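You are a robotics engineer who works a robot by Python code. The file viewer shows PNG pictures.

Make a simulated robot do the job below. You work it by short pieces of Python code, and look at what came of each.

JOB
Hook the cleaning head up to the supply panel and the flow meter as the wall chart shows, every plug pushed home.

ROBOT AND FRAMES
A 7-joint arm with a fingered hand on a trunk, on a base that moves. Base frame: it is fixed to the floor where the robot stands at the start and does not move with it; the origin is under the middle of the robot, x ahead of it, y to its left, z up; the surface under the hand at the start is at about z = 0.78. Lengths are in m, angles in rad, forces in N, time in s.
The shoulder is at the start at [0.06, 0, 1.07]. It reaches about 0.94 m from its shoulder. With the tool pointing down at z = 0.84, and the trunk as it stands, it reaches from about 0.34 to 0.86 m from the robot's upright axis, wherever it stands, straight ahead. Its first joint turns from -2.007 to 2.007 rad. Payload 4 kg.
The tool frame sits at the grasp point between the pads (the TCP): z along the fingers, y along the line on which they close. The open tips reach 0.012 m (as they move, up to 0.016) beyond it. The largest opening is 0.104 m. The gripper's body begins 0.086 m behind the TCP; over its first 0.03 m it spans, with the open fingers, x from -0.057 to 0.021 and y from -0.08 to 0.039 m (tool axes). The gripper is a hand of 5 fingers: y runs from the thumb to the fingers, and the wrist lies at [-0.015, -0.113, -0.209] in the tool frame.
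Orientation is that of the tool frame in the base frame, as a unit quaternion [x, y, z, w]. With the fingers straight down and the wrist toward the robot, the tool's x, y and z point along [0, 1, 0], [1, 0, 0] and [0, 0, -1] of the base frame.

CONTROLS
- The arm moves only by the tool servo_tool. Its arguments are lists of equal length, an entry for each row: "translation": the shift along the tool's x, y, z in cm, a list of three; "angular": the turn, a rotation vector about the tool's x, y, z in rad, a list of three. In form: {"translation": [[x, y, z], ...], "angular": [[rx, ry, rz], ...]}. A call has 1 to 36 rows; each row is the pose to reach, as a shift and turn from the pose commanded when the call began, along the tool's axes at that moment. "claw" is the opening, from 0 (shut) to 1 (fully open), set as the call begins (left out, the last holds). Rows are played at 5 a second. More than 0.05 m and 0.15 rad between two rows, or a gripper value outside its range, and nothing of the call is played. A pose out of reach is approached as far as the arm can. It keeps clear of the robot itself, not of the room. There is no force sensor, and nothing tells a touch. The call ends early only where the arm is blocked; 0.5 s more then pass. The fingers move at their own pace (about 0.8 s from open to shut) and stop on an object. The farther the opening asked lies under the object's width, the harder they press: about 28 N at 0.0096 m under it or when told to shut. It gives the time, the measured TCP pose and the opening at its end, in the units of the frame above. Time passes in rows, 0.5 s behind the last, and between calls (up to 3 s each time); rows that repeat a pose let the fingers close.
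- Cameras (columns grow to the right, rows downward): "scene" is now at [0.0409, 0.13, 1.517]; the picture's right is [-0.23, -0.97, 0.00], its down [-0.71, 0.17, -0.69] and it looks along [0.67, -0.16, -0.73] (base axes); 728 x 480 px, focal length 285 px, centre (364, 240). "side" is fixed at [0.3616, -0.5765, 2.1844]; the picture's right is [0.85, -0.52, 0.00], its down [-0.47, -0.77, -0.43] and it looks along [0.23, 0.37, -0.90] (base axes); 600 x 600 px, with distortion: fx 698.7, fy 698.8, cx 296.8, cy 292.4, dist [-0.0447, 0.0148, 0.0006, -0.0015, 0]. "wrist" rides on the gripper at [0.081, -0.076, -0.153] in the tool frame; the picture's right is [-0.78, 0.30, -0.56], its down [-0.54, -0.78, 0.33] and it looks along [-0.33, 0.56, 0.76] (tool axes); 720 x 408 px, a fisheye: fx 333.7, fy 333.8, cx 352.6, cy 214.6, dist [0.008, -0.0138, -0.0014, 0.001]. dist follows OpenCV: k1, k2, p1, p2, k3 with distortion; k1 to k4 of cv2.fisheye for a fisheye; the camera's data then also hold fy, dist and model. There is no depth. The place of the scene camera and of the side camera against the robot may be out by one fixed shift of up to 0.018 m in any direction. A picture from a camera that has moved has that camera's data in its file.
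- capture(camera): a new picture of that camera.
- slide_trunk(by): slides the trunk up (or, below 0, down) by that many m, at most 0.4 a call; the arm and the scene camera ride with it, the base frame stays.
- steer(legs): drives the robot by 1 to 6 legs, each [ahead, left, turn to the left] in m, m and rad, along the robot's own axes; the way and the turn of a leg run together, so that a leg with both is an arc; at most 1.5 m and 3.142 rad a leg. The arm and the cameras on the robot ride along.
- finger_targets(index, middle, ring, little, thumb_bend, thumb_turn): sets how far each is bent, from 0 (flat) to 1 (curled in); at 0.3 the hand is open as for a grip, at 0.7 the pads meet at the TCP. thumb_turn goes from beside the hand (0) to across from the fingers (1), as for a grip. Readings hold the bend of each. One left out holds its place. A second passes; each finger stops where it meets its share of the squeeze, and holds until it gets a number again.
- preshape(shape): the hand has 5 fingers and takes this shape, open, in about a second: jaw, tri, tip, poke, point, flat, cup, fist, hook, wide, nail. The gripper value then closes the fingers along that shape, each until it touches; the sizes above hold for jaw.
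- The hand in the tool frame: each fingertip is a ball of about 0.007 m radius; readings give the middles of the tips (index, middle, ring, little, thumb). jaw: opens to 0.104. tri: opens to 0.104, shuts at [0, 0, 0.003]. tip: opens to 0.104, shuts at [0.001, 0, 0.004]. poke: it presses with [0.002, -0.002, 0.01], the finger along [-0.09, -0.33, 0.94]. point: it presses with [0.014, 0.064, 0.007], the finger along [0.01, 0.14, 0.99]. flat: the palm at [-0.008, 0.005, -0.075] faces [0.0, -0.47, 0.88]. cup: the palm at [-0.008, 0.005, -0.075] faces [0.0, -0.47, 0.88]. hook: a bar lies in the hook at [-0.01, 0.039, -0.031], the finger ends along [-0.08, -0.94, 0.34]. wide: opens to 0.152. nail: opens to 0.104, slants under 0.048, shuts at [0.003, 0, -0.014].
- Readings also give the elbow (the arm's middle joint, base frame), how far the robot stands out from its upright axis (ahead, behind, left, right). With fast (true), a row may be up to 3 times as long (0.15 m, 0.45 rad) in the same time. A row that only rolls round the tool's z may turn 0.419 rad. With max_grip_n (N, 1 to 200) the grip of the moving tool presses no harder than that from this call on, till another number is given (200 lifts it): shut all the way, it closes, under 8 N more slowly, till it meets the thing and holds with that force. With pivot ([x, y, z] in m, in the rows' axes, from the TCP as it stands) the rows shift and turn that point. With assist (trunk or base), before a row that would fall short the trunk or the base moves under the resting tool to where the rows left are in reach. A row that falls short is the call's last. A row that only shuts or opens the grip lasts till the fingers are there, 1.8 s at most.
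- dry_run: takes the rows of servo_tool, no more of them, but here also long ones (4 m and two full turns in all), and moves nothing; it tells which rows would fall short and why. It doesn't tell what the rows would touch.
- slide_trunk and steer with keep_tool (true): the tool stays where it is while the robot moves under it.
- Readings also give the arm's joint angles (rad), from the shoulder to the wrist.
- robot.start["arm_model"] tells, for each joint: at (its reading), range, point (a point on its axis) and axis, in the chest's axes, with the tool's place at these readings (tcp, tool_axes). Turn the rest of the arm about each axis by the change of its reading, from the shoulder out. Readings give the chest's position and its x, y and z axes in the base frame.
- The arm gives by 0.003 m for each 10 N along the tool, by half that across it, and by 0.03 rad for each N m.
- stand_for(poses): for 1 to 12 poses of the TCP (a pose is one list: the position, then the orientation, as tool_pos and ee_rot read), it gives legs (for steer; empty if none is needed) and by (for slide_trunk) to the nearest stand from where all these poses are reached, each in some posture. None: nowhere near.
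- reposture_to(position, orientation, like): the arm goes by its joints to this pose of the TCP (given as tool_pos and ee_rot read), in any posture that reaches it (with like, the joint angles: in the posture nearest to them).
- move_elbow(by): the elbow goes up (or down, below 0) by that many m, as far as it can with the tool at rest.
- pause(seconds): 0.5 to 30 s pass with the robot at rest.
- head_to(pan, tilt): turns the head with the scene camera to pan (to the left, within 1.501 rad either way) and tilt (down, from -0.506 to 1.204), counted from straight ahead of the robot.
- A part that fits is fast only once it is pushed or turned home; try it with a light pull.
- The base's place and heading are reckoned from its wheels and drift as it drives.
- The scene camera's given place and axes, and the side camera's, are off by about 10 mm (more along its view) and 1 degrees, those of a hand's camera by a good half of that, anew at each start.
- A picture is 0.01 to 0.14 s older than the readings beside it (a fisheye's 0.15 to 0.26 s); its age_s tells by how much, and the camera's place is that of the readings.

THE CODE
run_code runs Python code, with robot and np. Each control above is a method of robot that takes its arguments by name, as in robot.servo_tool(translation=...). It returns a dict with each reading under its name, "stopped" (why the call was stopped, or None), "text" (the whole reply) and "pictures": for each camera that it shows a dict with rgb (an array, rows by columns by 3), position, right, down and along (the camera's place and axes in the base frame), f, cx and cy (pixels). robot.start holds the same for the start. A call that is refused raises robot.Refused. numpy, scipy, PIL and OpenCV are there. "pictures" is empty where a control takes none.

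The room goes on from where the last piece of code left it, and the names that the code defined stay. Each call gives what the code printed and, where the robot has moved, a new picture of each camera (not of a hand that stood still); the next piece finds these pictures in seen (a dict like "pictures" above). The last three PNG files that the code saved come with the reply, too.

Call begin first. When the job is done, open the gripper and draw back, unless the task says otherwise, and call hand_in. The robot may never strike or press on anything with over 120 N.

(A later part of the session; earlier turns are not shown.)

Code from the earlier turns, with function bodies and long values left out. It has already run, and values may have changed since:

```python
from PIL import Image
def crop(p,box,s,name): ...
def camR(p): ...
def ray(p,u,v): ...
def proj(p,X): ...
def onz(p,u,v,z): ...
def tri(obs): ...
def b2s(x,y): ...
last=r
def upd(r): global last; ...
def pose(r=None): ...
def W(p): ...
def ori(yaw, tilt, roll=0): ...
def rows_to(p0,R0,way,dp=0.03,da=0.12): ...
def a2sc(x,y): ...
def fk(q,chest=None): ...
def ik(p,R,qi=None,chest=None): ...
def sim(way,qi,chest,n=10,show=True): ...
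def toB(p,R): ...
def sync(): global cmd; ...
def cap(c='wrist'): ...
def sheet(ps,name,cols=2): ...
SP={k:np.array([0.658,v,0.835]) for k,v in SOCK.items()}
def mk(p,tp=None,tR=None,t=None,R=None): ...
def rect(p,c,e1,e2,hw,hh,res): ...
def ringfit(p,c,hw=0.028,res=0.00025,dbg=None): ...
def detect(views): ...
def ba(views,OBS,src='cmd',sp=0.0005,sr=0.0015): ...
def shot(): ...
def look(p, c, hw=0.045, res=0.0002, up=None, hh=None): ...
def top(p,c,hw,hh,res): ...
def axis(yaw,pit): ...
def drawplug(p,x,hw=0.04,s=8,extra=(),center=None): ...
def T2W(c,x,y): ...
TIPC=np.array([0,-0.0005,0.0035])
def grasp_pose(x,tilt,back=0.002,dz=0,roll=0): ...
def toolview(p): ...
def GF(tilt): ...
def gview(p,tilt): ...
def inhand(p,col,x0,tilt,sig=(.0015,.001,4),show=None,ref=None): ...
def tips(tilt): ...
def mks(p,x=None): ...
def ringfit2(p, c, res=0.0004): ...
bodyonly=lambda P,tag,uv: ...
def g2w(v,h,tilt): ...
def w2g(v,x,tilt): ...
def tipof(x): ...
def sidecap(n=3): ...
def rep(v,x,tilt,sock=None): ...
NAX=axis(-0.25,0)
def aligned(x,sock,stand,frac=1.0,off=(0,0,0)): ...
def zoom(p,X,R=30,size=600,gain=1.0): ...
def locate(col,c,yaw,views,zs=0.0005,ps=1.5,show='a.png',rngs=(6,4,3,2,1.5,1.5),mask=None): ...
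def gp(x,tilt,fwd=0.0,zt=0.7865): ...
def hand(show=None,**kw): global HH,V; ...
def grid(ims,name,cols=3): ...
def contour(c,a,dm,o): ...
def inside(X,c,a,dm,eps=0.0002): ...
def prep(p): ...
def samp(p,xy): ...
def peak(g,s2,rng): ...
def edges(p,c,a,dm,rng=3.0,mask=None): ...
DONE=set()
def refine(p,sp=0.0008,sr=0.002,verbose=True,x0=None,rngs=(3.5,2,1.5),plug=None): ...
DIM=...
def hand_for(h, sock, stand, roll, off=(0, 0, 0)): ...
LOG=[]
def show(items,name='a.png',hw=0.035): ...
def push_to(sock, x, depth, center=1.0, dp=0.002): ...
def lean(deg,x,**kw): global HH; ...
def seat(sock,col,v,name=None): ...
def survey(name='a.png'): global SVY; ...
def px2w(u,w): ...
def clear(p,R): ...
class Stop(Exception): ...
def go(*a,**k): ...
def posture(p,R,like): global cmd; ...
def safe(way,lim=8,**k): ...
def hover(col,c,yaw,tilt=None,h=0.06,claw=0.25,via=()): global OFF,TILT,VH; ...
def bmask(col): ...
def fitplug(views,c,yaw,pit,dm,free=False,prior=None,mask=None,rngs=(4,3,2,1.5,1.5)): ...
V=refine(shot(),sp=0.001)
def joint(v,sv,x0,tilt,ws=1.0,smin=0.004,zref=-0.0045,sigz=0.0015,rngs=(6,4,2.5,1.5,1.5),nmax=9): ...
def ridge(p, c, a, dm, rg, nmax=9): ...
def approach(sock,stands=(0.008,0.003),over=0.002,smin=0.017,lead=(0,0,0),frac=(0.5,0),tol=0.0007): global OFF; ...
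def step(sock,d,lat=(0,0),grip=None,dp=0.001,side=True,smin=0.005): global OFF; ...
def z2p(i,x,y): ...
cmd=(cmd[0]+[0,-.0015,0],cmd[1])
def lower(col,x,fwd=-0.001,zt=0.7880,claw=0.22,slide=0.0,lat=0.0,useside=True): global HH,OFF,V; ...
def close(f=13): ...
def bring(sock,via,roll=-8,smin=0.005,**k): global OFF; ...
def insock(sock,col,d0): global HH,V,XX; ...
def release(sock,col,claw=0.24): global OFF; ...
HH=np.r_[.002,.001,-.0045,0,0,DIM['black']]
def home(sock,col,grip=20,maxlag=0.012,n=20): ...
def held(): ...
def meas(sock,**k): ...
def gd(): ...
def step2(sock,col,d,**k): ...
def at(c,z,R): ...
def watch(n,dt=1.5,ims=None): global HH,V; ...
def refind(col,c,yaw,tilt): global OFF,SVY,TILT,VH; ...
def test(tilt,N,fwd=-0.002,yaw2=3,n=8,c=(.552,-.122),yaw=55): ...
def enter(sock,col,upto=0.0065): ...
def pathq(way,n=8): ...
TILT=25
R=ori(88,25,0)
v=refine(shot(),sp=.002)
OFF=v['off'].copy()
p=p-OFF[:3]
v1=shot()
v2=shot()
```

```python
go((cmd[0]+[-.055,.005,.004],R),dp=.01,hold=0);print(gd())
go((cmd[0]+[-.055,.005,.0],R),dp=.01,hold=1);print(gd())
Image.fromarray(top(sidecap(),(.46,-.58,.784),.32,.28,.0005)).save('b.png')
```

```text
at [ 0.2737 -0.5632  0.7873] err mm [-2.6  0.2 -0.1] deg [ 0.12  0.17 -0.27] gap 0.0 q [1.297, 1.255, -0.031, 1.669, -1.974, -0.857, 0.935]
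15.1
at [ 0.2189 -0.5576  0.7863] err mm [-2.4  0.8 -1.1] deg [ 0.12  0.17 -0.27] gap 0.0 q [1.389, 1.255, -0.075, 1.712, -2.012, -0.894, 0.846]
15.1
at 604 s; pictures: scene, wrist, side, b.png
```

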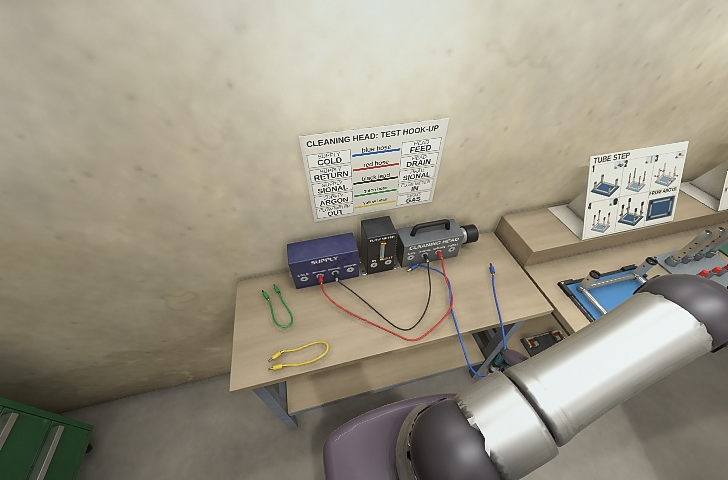

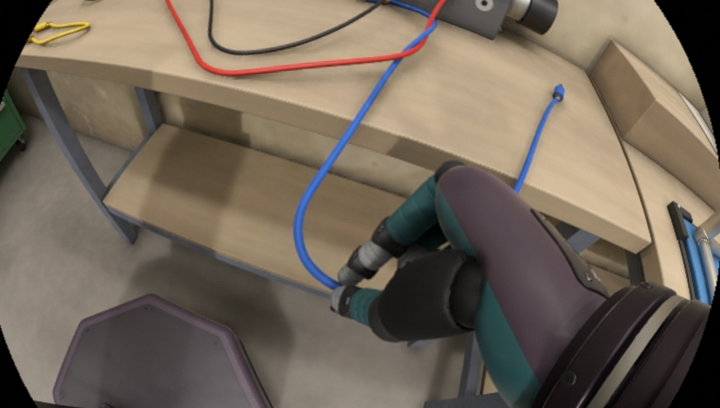

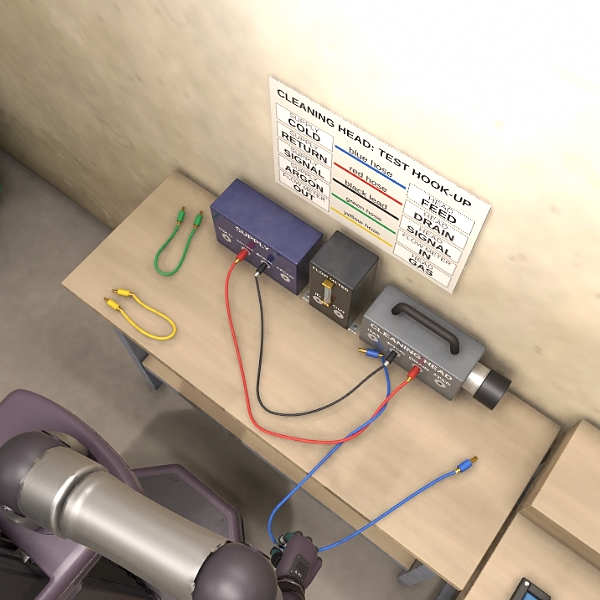

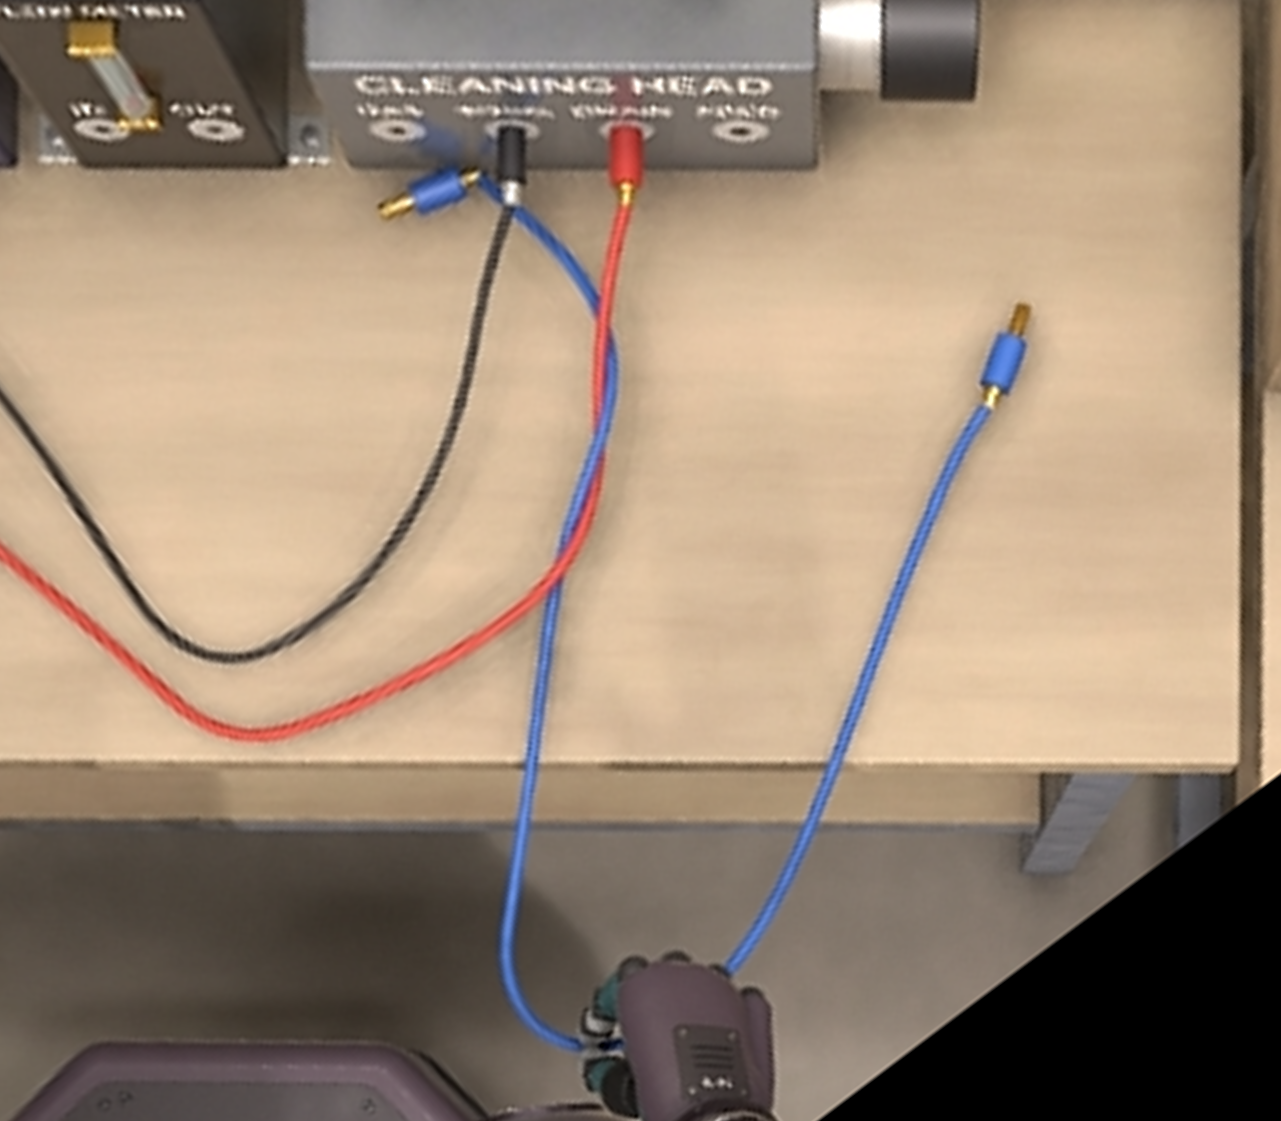

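```python
go((cmd[0]+[.003,0,-.025],R),dp=.01,hold=0)
go((cmd[0],R),claw=0.22,max_grip_n=200,hold=3,quiet=True)
go([(cmd[0]+[0,0,.04],R),(cmd[0]+[0.03,0,.14],R)],dp=.02,hold=1)
Image.fromarray(top(sidecap(),(.46,-.58,.784),.32,.28,.0005)).save('b.png')
p,R=gp(np.r_[.559,-.762,0,-13],40)
pathq([((.42,-.66,.92),ori(30,35,-10)),(p+[-.025,0,.06],R),(p,R),hand_for(np.r_[.004,0,-.004,0,5,DIM['blue']],'FEED',0.03,-15),hand_for(np.r_[.004,0,-.004,0,5,DIM['blue']],'FEED',-0.017,-15)])
```

```text
at [ 0.2223 -0.5584  0.7621] err mm [-2.   0.  -0.3] deg [ 0.18  0.08 -0.29] gap 0.0 q [1.386, 1.323, -0.07, 1.662, -1.993, -0.883, 0.829]
at [ 0.2515 -0.5564  0.9023] err mm [-2.9  2.1 -0.1] deg [ 0.09  0.02 -0.3 ] gap 0.0239 q [1.295, 0.927, -0.093, 1.869, -2.075, -0.963, 1.049]
  q [ 1.09  0.98  0.    1.9  -0.76 -0.79  0.95] err 0.0
  q [ 0.76  1.27 -0.02  1.37  0.57 -0.45  0.63] err 0.0
  q [ 0.74  1.45 -0.    1.18  0.65 -0.45  0.56] err 0.0
  q [ 0.43  1.26  0.    1.41  1.16 -0.7  -0.11] err 0.0
  q [ 0.39  1.33  0.    1.22  1.34 -0.68 -0.31] err 0.0
  min|q6| 0.45 maxstep 0.24
at 609 s; pictures: scene, wrist, side, b.png
```

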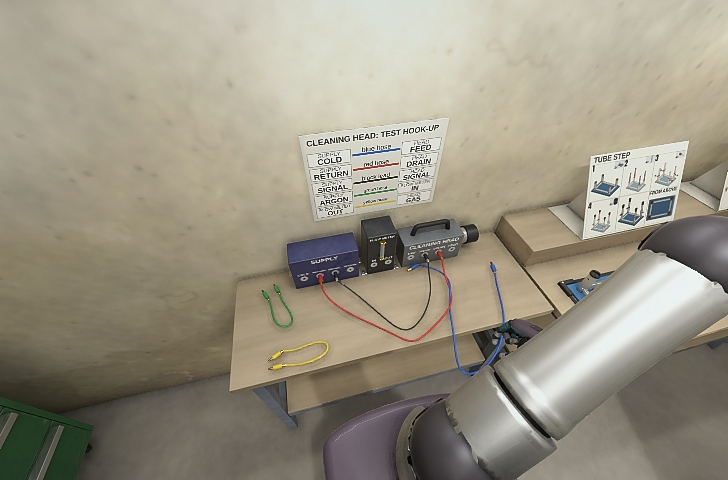

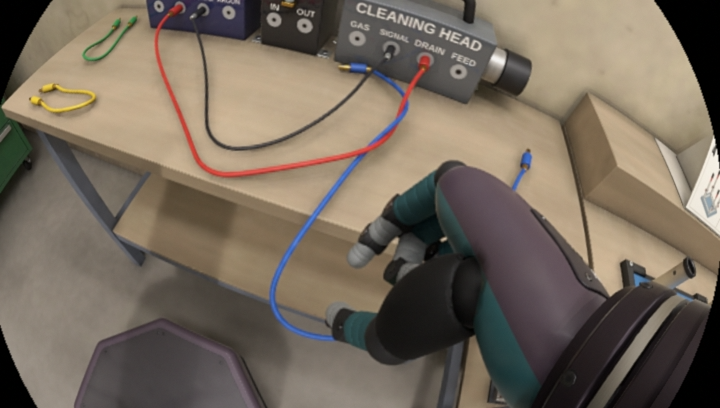

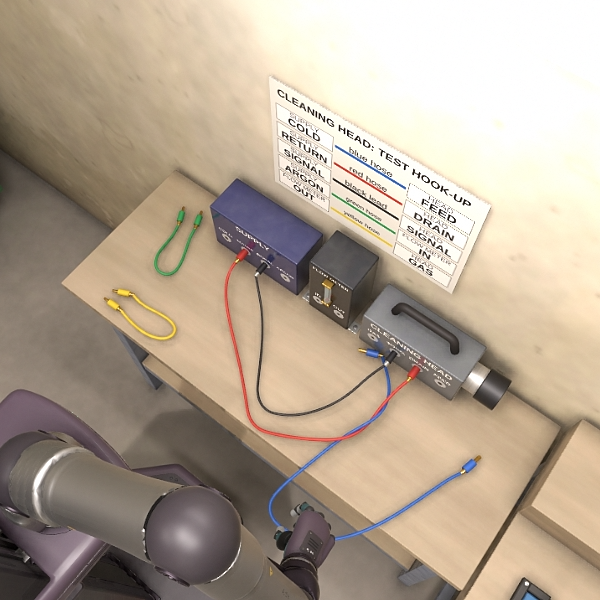

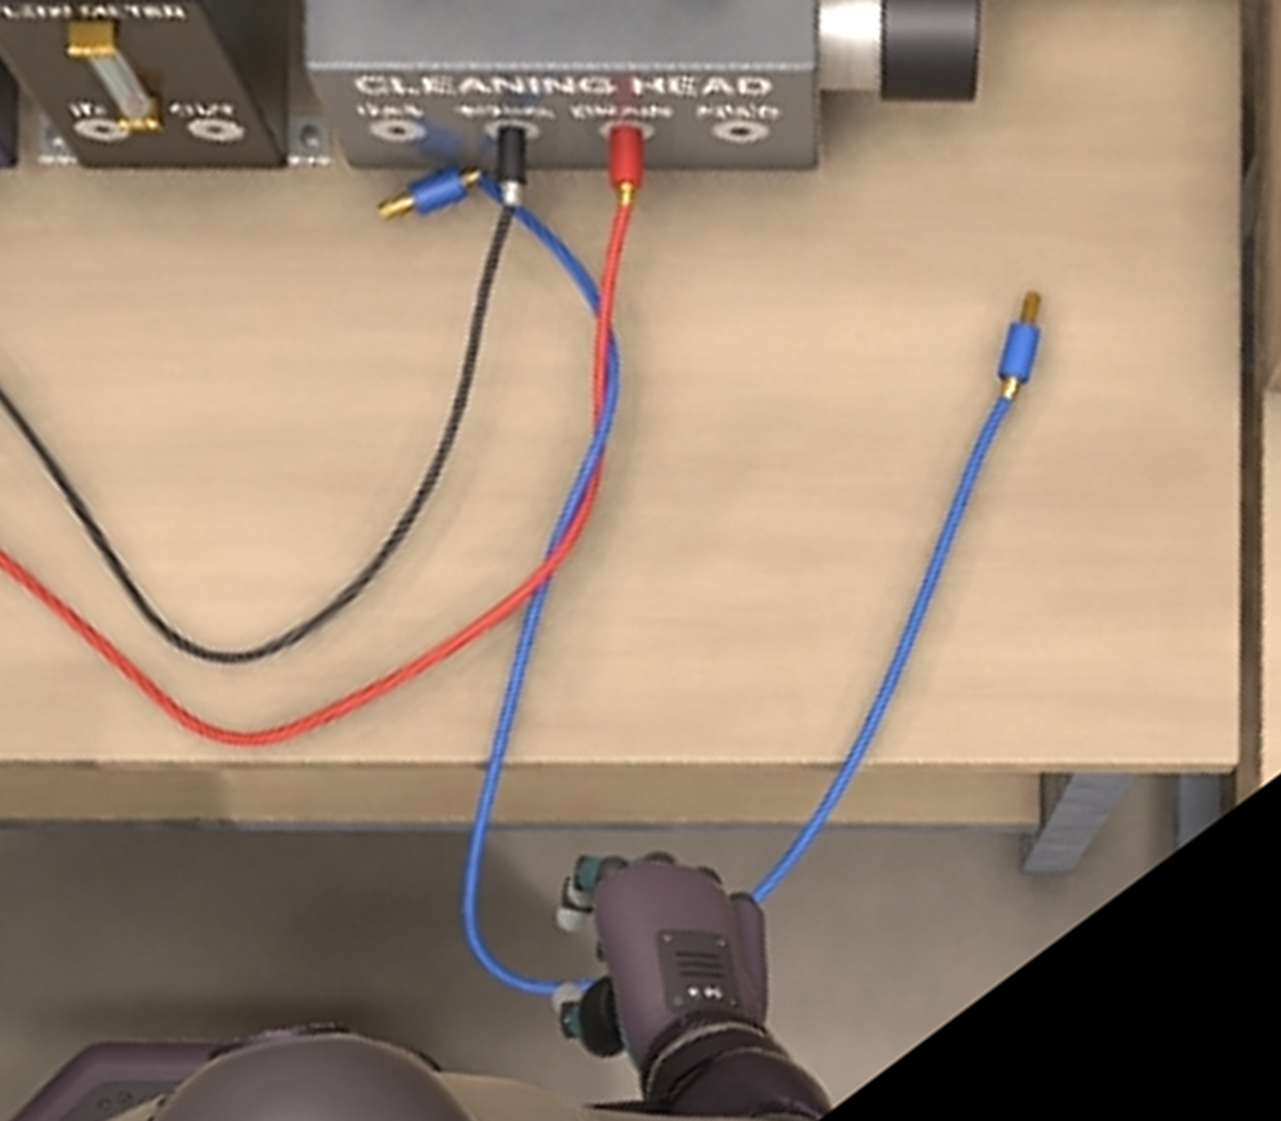

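```python
survey('c.png')
x=hover('blue',(.565,-.7695),-11,tilt=40,via=[((.42,-.66,.92),ori(30,35,-10))])
```

```text
clear [163.  89. 122.  99.  98. 172.  80.  71.] [108.  29.  62.  39.  38. 112.  20.  11.]
at [ 0.5352 -0.7656  0.8486] err mm [-2.9 -0.8 -0.6] deg [ 0.07 -0.06 -0.15] gap 0.0252 q [0.744, 1.276, -0.066, 1.354, 0.471, -0.412, 0.742]
refine [] [0. 0. 0. 0. 0. 0.] med 0
plug [  0.566   -0.7699   0.787  -13.9458   0.1299] res 0.1 102
at 613 s; pictures: scene, wrist, side, c.png, a.png
```

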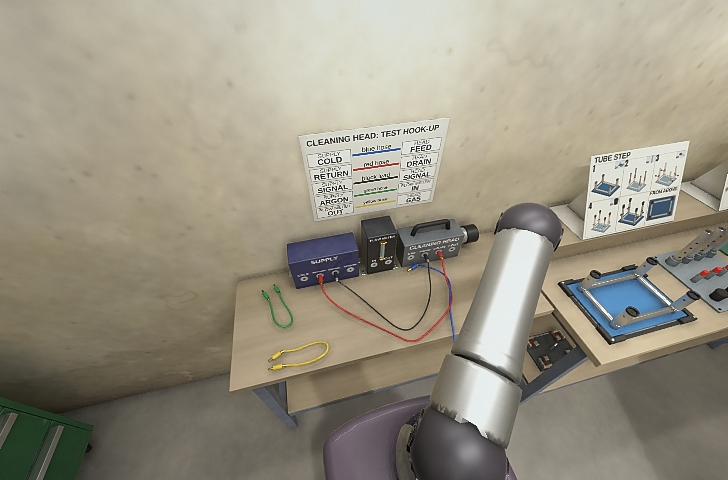

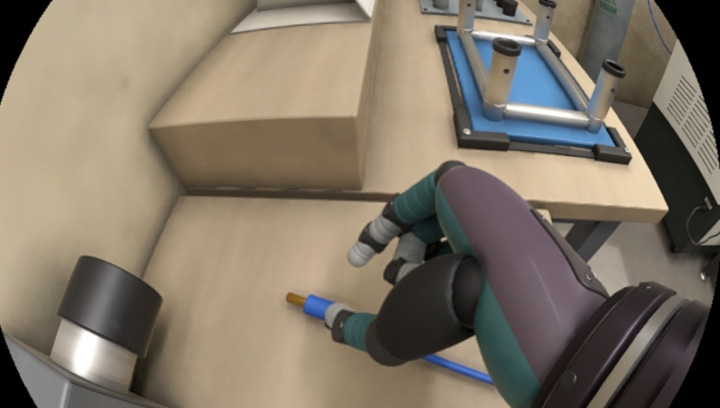

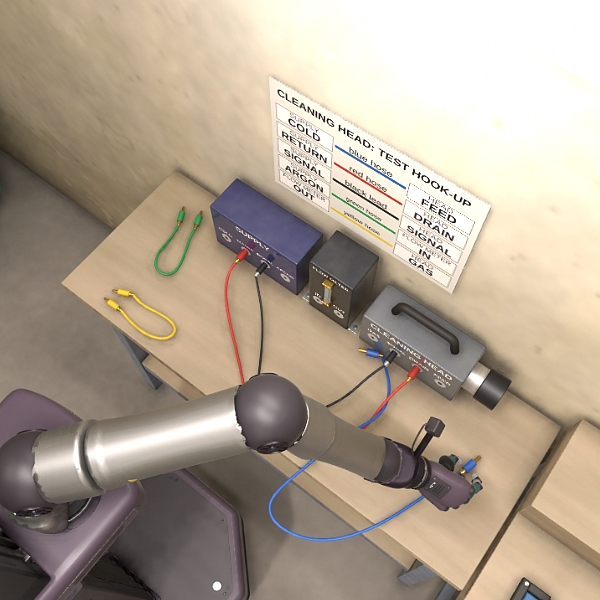

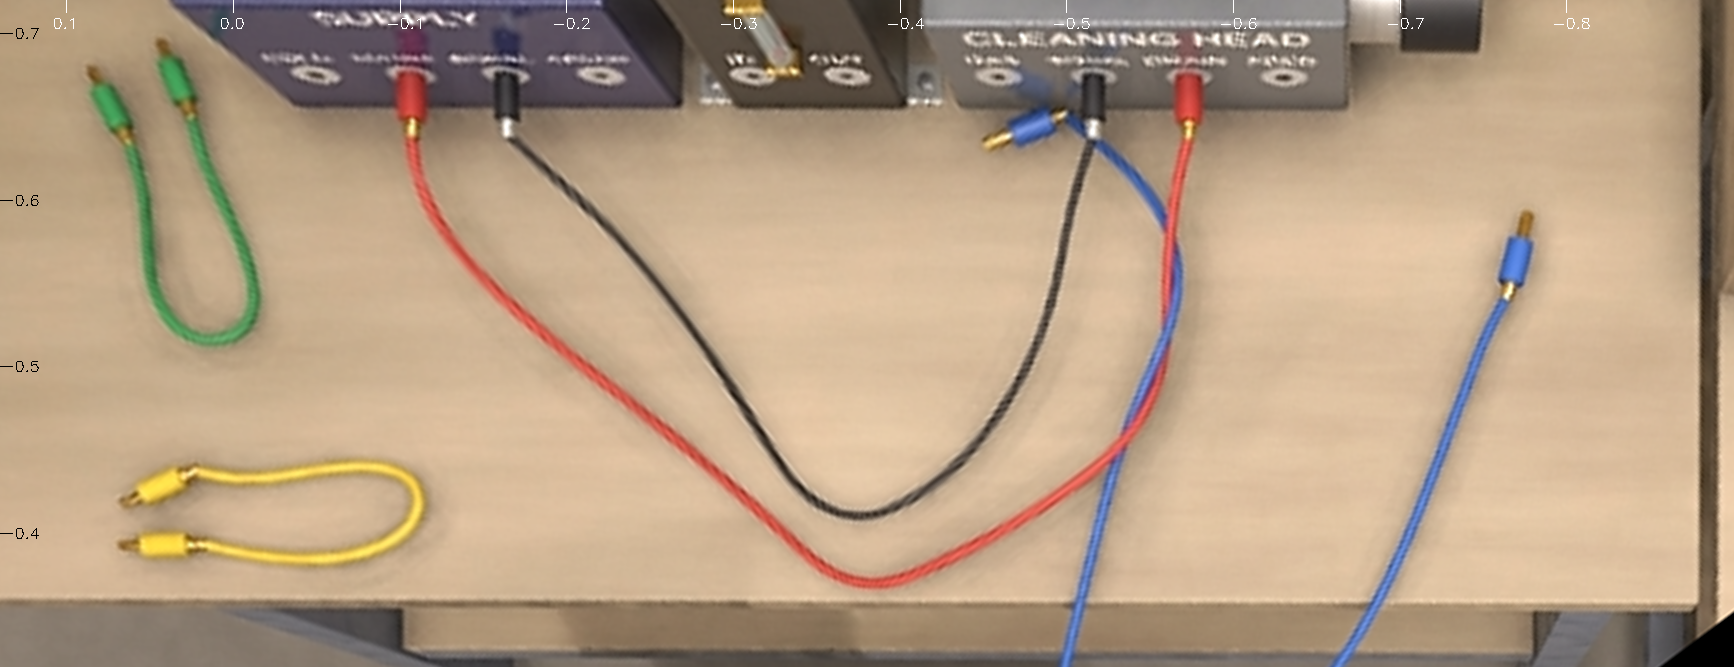

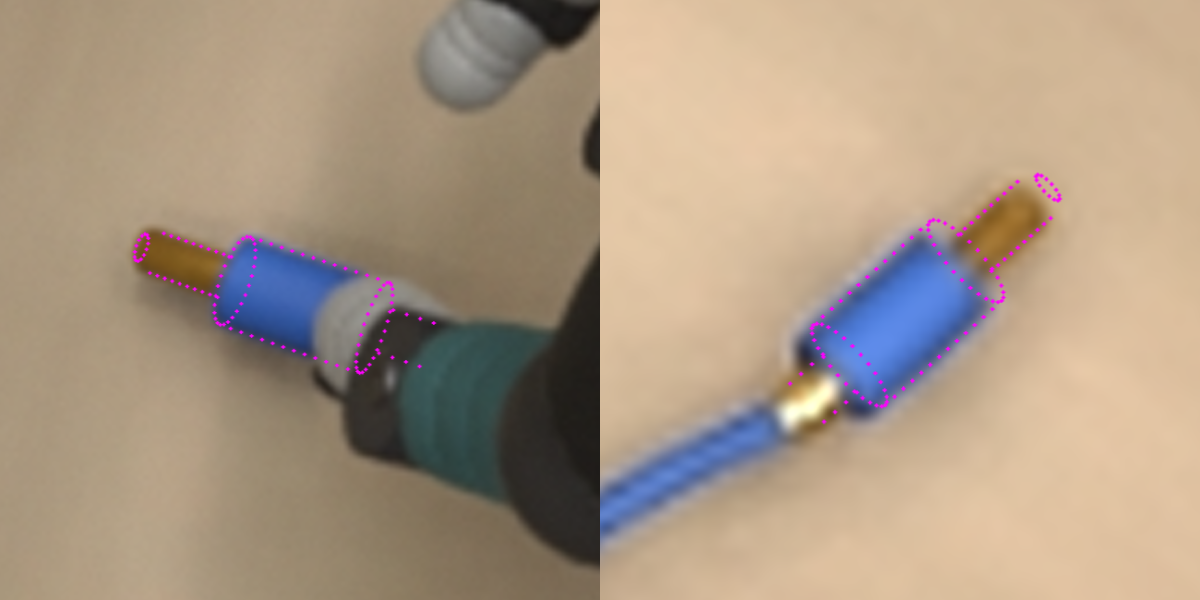

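```python
OFF=np.array([-.003,0,-.0005,.0076,.0014,-.0032]);x[0]-=.002
x=lower('blue',x,fwd=-0.002,zt=0.7872,claw=0.22,useside=False)
```

```text
refine [] [-2.9  0.4 -1.5  7.6  1.4 -3.2] med 0
tips [[2.4, -17.8, -3.0], [1.6, 20.0, -1.9]] gap 0.022 [0.61, 0.93, 0.95, 0.96, 0.62, 1.0]
plug [  0.5626  -0.7695   0.788  -13.8843   0.8804] res 0.15 64
at [ 0.5575 -0.7683  0.792 ] err mm [-3.8  1.1  0.6] deg [ 0.34  0.05 -0.24] gap 0.022 q [0.66, 1.457, -0.145, 1.152, 0.681, -0.379, 0.689]
refine [] [-2.9  0.4 -0.5  7.6  1.4 -3.2] med 0
tips [[2.4, -17.8, -3.0], [2.6, 19.7, -0.9]] gap 0.0255 [0.61, 0.93, 0.95, 0.96, 0.6, 1.0]
plug [  0.5632  -0.7687   0.7878 -13.5193  -0.0427] res 0.18 63
in grip frame [ 4.7  1.5 -3.1] [0.5 0.1] tcp [ 0.5584 -0.769   0.7909]
at 617 s; pictures: scene, wrist, side, a.png
```

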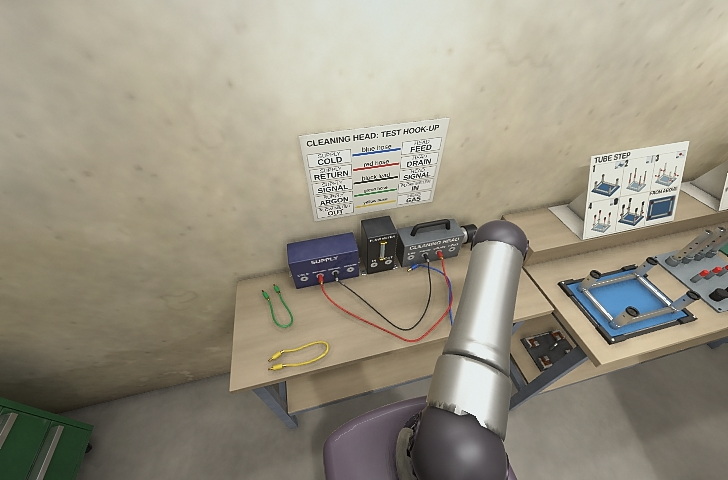

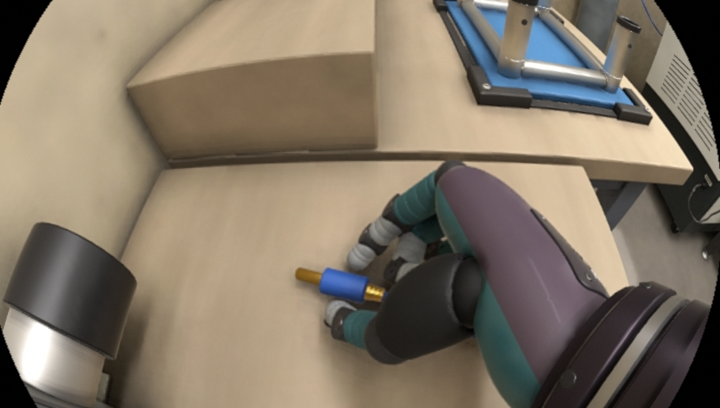

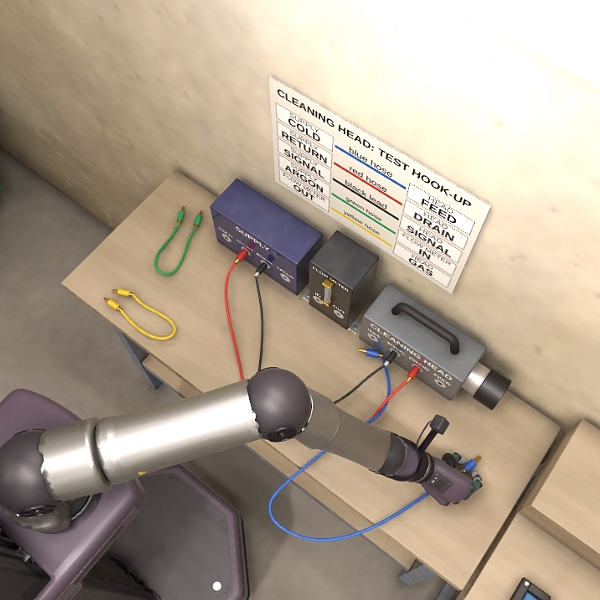

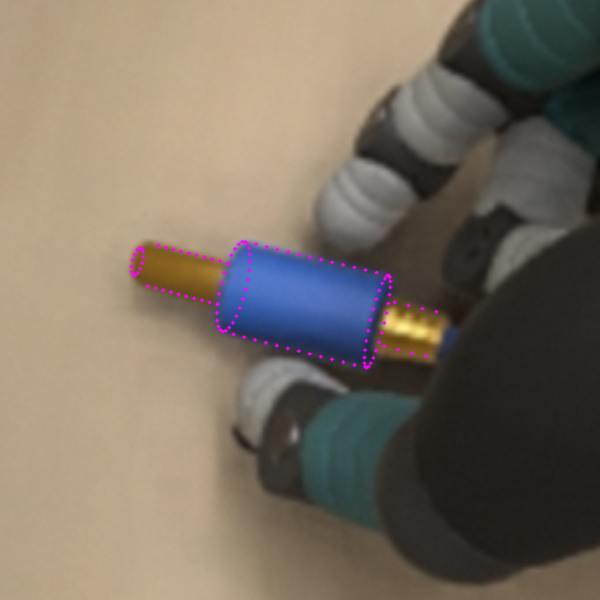

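```python
close(8);print(gd())
safe([((.555,-.74,.83),ori(-10,40,-8)),((.565,-.645,.842),ori(0,40,-12))],lim=5,dp=0.025,da=0.14,hold=0)
OFF=np.array([-.003,0,-.0005,.0076,.0014,-.0032]);watch(1)
def bring2(sock,roll=-10,smin=0.005,stand=0.028):
    global OFF
    p,R=hand_for(HH,sock,stand,roll)
    safe((p-OFF[:3],R),dp=0.02,da=0.13,hold=1);tips(TILT)
    x=meas(sock,smin=smin,sp=0.0015);OFF=V['off'].copy()
    safe(aligned(x,sock,0.014),lim=0,hold=1,quiet=True);x=meas(sock,smin=smin);OFF=V['off'].copy();print(last['clock'],gd())
    show(LOG[-2:]);return x
x=bring2('FEED',roll=-12)
```

```text
tips [[3.1, -13.3, -2.2], [1.8, 13.9, -2.4]] gap 0.0129 [0.65, 0.99, 1.0, 1.0, 0.65, 1.0]
27.2
at [ 0.5616 -0.6448  0.8415] err mm [-3.4  0.2 -0.5] deg [-0.08 -0.07 -0.26] gap 0.0131 q [0.504, 1.285, -0.094, 1.592, 0.447, -0.799, 0.761]
621.7 gd 27.0 c [ 4.5  2.  -1.5] [1.6 3.8] z@y0 -6.1 tips [[3.1, -13.3, -2.2], [3.4, 13.7, -1.4]]
at [ 0.5917 -0.6325  0.8371] err mm [-2.7  0.4 -1.1] deg [ 0.25  0.   -0.18] gap 0.0131 q [0.408, 1.297, -0.117, 1.499, 0.691, -0.696, 0.595]
tips [[3.1, -13.3, -2.2], [3.4, 13.7, -1.4]] gap 0.0131 [0.65, 0.98, 1.0, 1.0, 0.65, 1.0]
refine ['DRAIN', 'FEED'] [-3.7 -0.5 -0.9  7.3  1.5 -1.9] med 0.13
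wrist:c(grip) [ 4.9  1.6 -2.4] yaw,pit(grip) [1.1 4.2] | W yaw,pit [-0.8  0.5] tip-sock [-28.4  -1.2  -1. ]
both: c(grip) [ 5.   1.6 -2.5] yaw,pit(grip) [1.3 4.5] | W yaw,pit [-0.5  0.7] tip-sock [-28.3  -1.1  -0.9]
refine ['DRAIN', 'FEED'] [-4.7  0.  -1.   7.2  1.3 -2.2] med 0.13
wrist:c(grip) [ 4.9  1.6 -2.4] yaw,pit(grip) [0.8 4.7] | W yaw,pit [-0.7  0.3] tip-sock [-15.1   0.4   0. ]
both: c(grip) [ 5.3  1.2 -3.4] yaw,pit(grip) [1.1 5. ] | W yaw,pit [-0.4  0.5] tip-sock [-14.7  -0.1  -0.8]
623.4 27.0
at 623 s; pictures: scene, wrist, side, a.png
```

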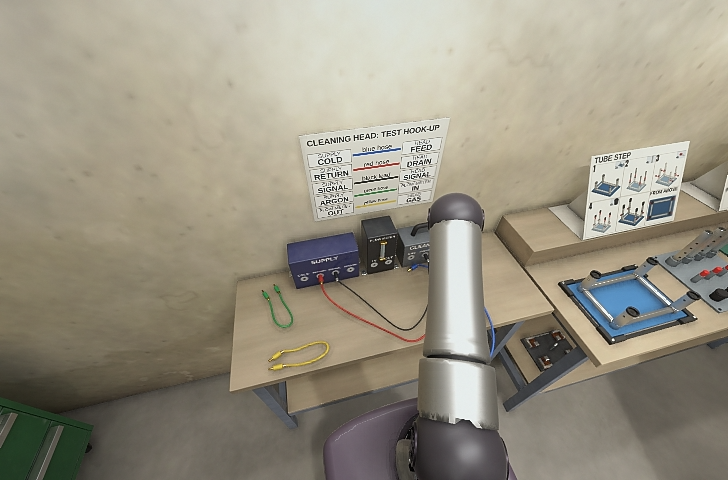

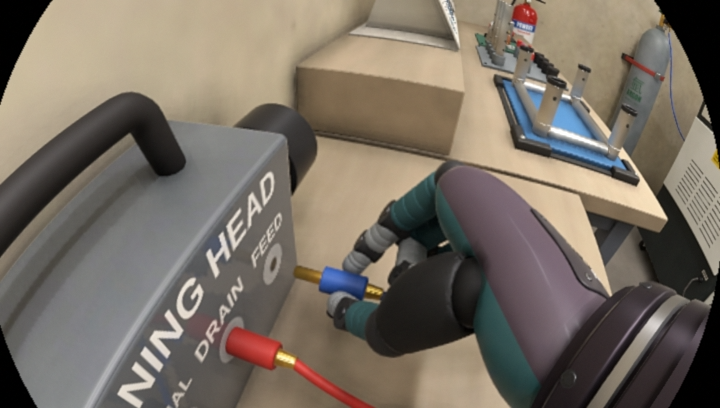

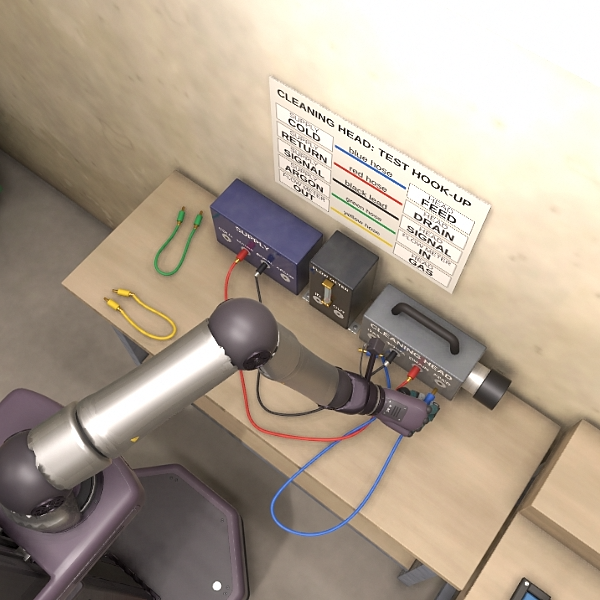

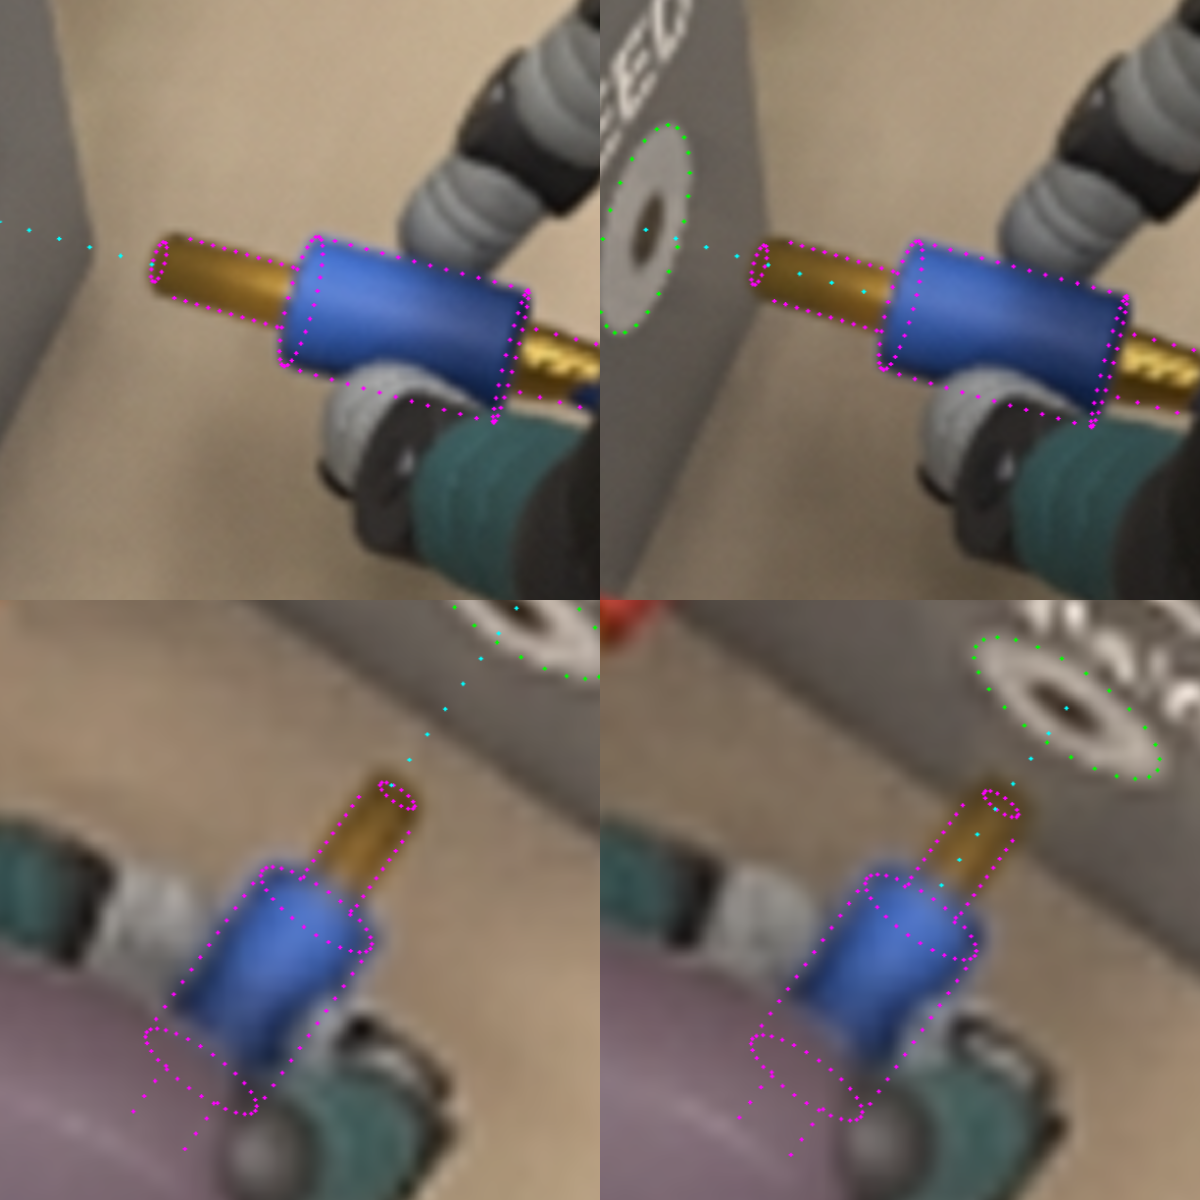

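```python
L0=0.0
def home(sock,col,grip=20,maxlag=0.0105,n=20):
    x=insock(sock,col,0.004);fin=0
    for i in range(n):
        d=(tipof(x)-SP[sock])[0];lag=L0-V['off'][0]
        if d>x[7]-0.0016:
            fin+=1
            if fin>=2 and lag>0.006 or lag>0.0075 or fin>=4: print('HOME');return True
        if lag>maxlag: print('lag limit');break
        lat=-np.clip((x[:3]-SP[sock])[1:]*0.5,-.0007,.0007) if d<0.007 else np.zeros(2)
        lat[1]+=np.clip((HH[2]+0.0042)*0.5,-.0006,0)
        x=step2(sock,col,0.0012 if fin else 0.002,lat=lat,grip=grip)
    return False
def release(sock,col,claw=0.2):
    global OFF
    lag=L0-V['off'][0]
    x=step2(sock,col,-(lag+0.002),grip=15,dp=0.002)
    go((cmd[0]+NAX*0.002,None),claw=claw,max_grip_n=200,hold=3,quiet=True)
    d=cmd[1]@[0,-.25,-1];d/=np.linalg.norm(d)
    go((cmd[0]+d*0.035,None),dp=0.01,hold=1,quiet=True)
    OFF=V['off'].copy();OFF[0]=L0;DONE.add(sock)
    v=refine(shot(),sp=.0015);im=seat(sock,col,v)
    Image.fromarray(np.hstack([im,zoom(sidecap(),SP[sock],22)])).save('b.png')
def plugin(sock,col,smin=0.005,upto=0.0065):
    global L0
    L0=OFF[0]
    x=approach(sock,stands=(0.004,),smin=smin,frac=(0.5,),tol=0.0009)
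    d=(tipof(x)-SP[sock]);print(d*1000,gd())
    show(LOG[-2:],hw=.028)
    if not(d[0]>0.0003 and np.hypot(d[1],d[2])<0.0016): return False
    ok=enter(sock,col,upto);print(ok,gd(),last['clock'])
    if ok:
        et=TILT-HH[4]
        if et<32: lean(35-et,XX)
        ok=home(sock,col);print(ok,gd())
    Image.fromarray(np.hstack([drawplug(V,XX,hw=.04),zoom(sidecap(),SP[sock],22)])).save('b.png')
    return ok
ok=plugin('FEED','blue')
```

```text
refine ['DRAIN', 'FEED'] [-4.4 -0.1 -1.   7.2  0.9 -0.6] med 0.15
wrist:c(grip) [ 5.   1.5 -2.5] yaw,pit(grip) [0.5 4.6] | W yaw,pit [-1.1 -0.3] tip-sock [-4.   0.   0.5]
both: c(grip) [ 5.2  1.2 -3.2] yaw,pit(grip) [0.7 4.8] | W yaw,pit [-0.9 -0.1] tip-sock [-3.8 -0.3  0. ]
at [ 0.6235 -0.6304  0.8398] err mm [-1.7  1.  -0.6] deg [ 0.09 -0.02 -0.24] gap 0.0131 q [0.365, 1.318, -0.136, 1.396, 0.829, -0.627, 0.468]
tips [[3.1, -13.3, -2.2], [3.4, 13.7, -1.4]] gap 0.0131 [0.65, 0.98, 1.0, 1.0, 0.65, 1.0]
refine ['DRAIN', 'FEED'] [-3.2  0.1 -0.9  7.1  0.1 -0.2] med 0.13
wrist:c(grip) [ 5.3  1.  -4. ] yaw,pit(grip) [-0.8  1.7] | W yaw,pit [-2.9 -2.8] tip-sock [ 3.1 -1.2 -2.1]
both: c(grip) [ 5.1  1.3 -3.1] yaw,pit(grip) [-0.1  3. ] | W yaw,pit [-2.  -1.7] tip-sock [ 3.1 -0.2 -0.8]
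clock 625.3
[ 3.0587 -0.1787 -0.7615] 27.0
depth 4.3 c-axis [0.6 0.8] ang [-1.6 -1.4] lag [-3.3 -0.1  0. ] grip c [ 4.   1.7 -3.2] tips [[2.9, -12.3, -1.0], [3.4, 13.7, -1.4]]
depth 4.8 c-axis [0.1 0.3] ang [-0.3 -0.6] lag [-4.3 -0.3 -0.3] grip c [ 2.9  1.7 -3.1] tips [[2.9, -12.3, -1.0], [3.4, 13.7, -1.4]]
depth 5.4 c-axis [-0.3  0. ] ang [ 0.7 -0.1] lag [-6.  -0.3 -0.2] grip c [ 2.7  1.4 -3.4] tips [[3.4, -12.0, -1.9], [2.6, 12.6, -2.5]]
depth 5.8 c-axis [-0.5  0. ] ang [ 1.4 -0.2] lag [-6.8 -0.9 -0.4] grip c [ 1.4  1.6 -3.2] tips [[3.4, -12.0, -1.9], [2.6, 12.6, -2.5]]
stuck
False 24.6 629.5
at 630 s; pictures: scene, wrist, side, a.png, b.png
```

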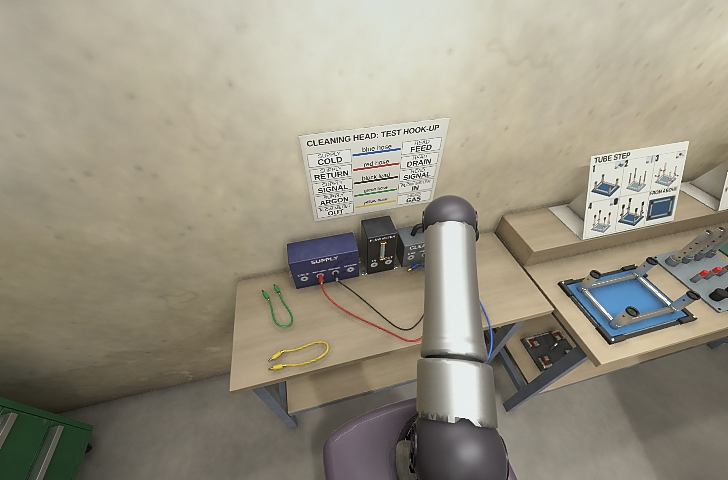

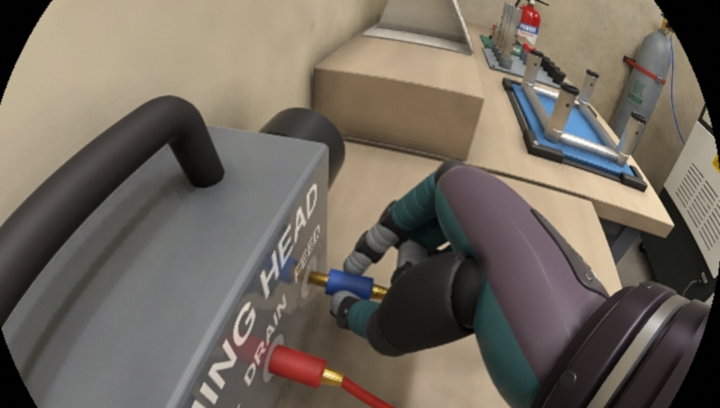

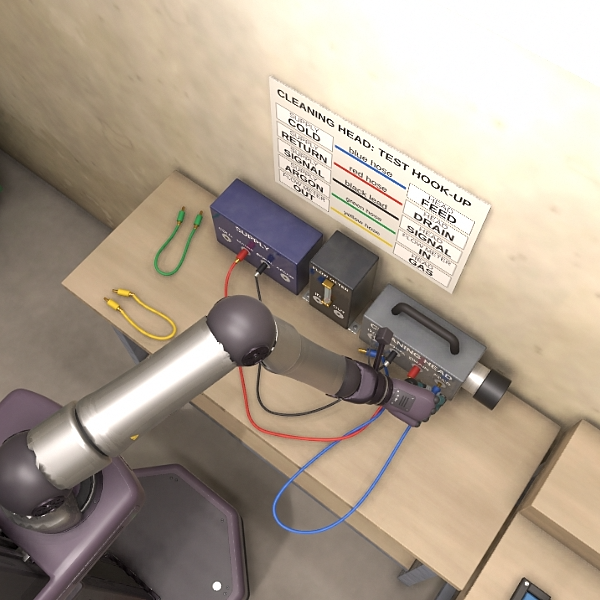

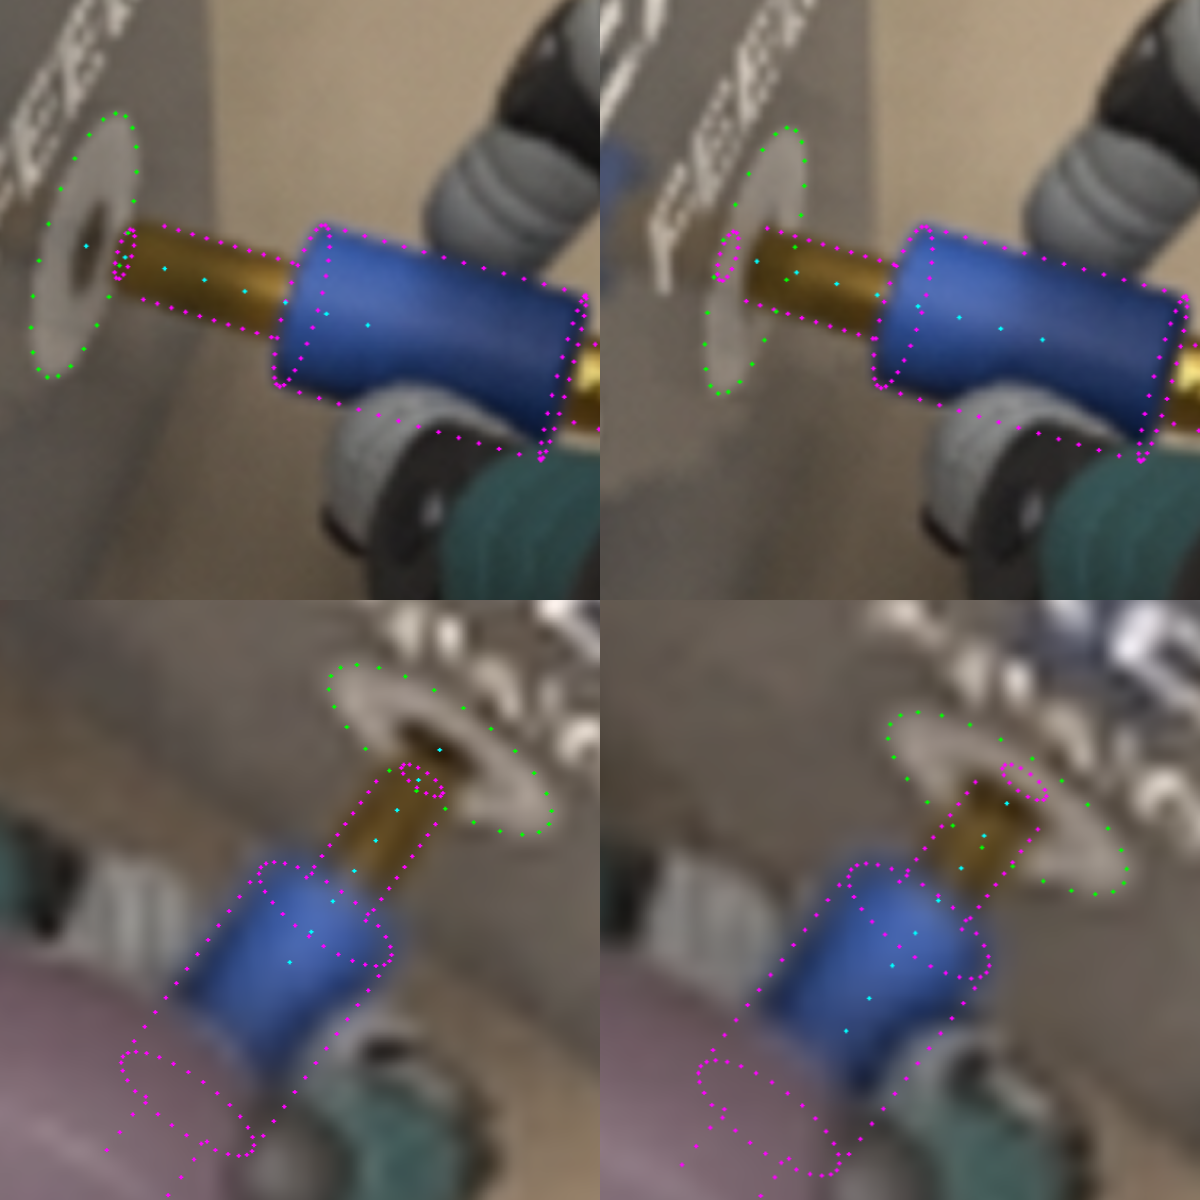

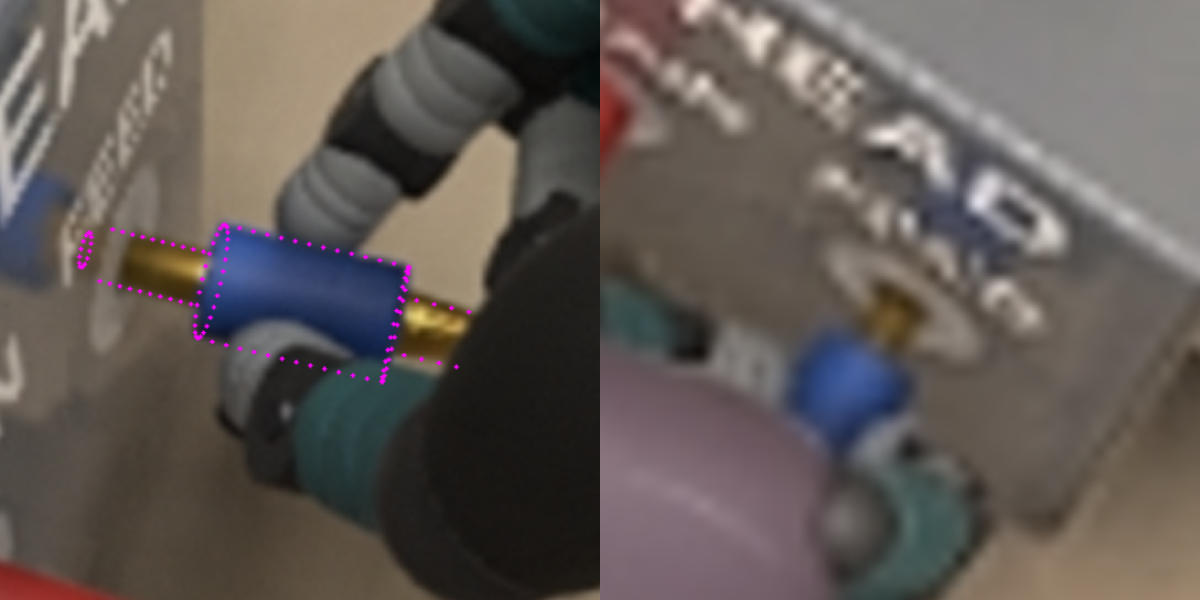

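```python
L0=-.0035
go((cmd[0]-NAX*.001,None),claw=0.0,max_grip_n=20,hold=1,quiet=True)
ok=home('FEED','blue');print(ok,gd())
Image.fromarray(np.hstack([drawplug(V,XX,hw=.04),zoom(sidecap(),SP['FEED'],22)])).save('a.png')
```

```text
depth 9.8 c-axis [ 0.4 -0.3] ang [-0.7  0.6] lag [-4.9 -0.1 -0.2] grip c [ 2.6  1.8 -3.7] tips [[2.2, -11.0, -1.3], [3.0, 13.4, -1.0]]
depth 10.0 c-axis [ 0.5 -0.3] ang [-0.7  0.2] lag [-6.  -0.5 -0.9] grip c [ 1.7  2.2 -3. ] tips [[2.2, -11.0, -1.3], [2.2, 12.7, -2.6]]
depth 10.4 c-axis [ 0.1 -0.3] ang [-0.   0.5] lag [-7.3 -0.7 -0.5] grip c [ 1.5  2.  -3.3] tips [[2.2, -11.0, -1.3], [2.6, 13.1, -2.1]]
depth 10.5 c-axis [-0.2  0.1] ang [ 0.6 -0.5] lag [-9.  -0.1  1. ] grip c [ 1.4  1.4 -4.6] tips [[2.2, -11.0, -1.3], [1.8, 11.3, -2.6]]
depth 11.3 c-axis [-0.1  0.5] ang [ 0.2 -1.4] lag [-10.    0.1   1.3] grip c [ 1.2  1.2 -4.5] tips [[2.2, -11.0, -1.3], [0.9, 12.1, -1.7]]
depth 12.6 c-axis [0.1 0.3] ang [-0.4 -0.7] lag [-10.7   0.    0.7] grip c [ 1.1  1.4 -3.9] tips [[2.2, -11.0, -1.3], [1.7, 11.5, -1.1]]
depth 17.1 c-axis [0.1 0. ] ang [-0.3 -0.3] lag [-8.   0.1  1.1] grip c [ 1.   1.5 -4.5] tips [[3.4, -11.3, -2.8], [0.6, 12.2, -2.0]]
depth 17.1 c-axis [-0.2  0.1] ang [ 0.5 -0.4] lag [-9.   0.1  1.7] grip c [ 0.9  1.3 -4.9] tips [[3.4, -11.3, -2.8], [0.6, 12.2, -2.0]]
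depth 17.2 c-axis [-0.1  0.2] ang [ 0.4 -0.5] lag [-10.1  -0.    1.8] grip c [ 0.8  1.4 -4.6] tips [[2.2, -10.8, -1.7], [0.6, 12.2, -2.0]]
HOME
True 23.1
at 638 s; pictures: scene, wrist, side, a.png
```

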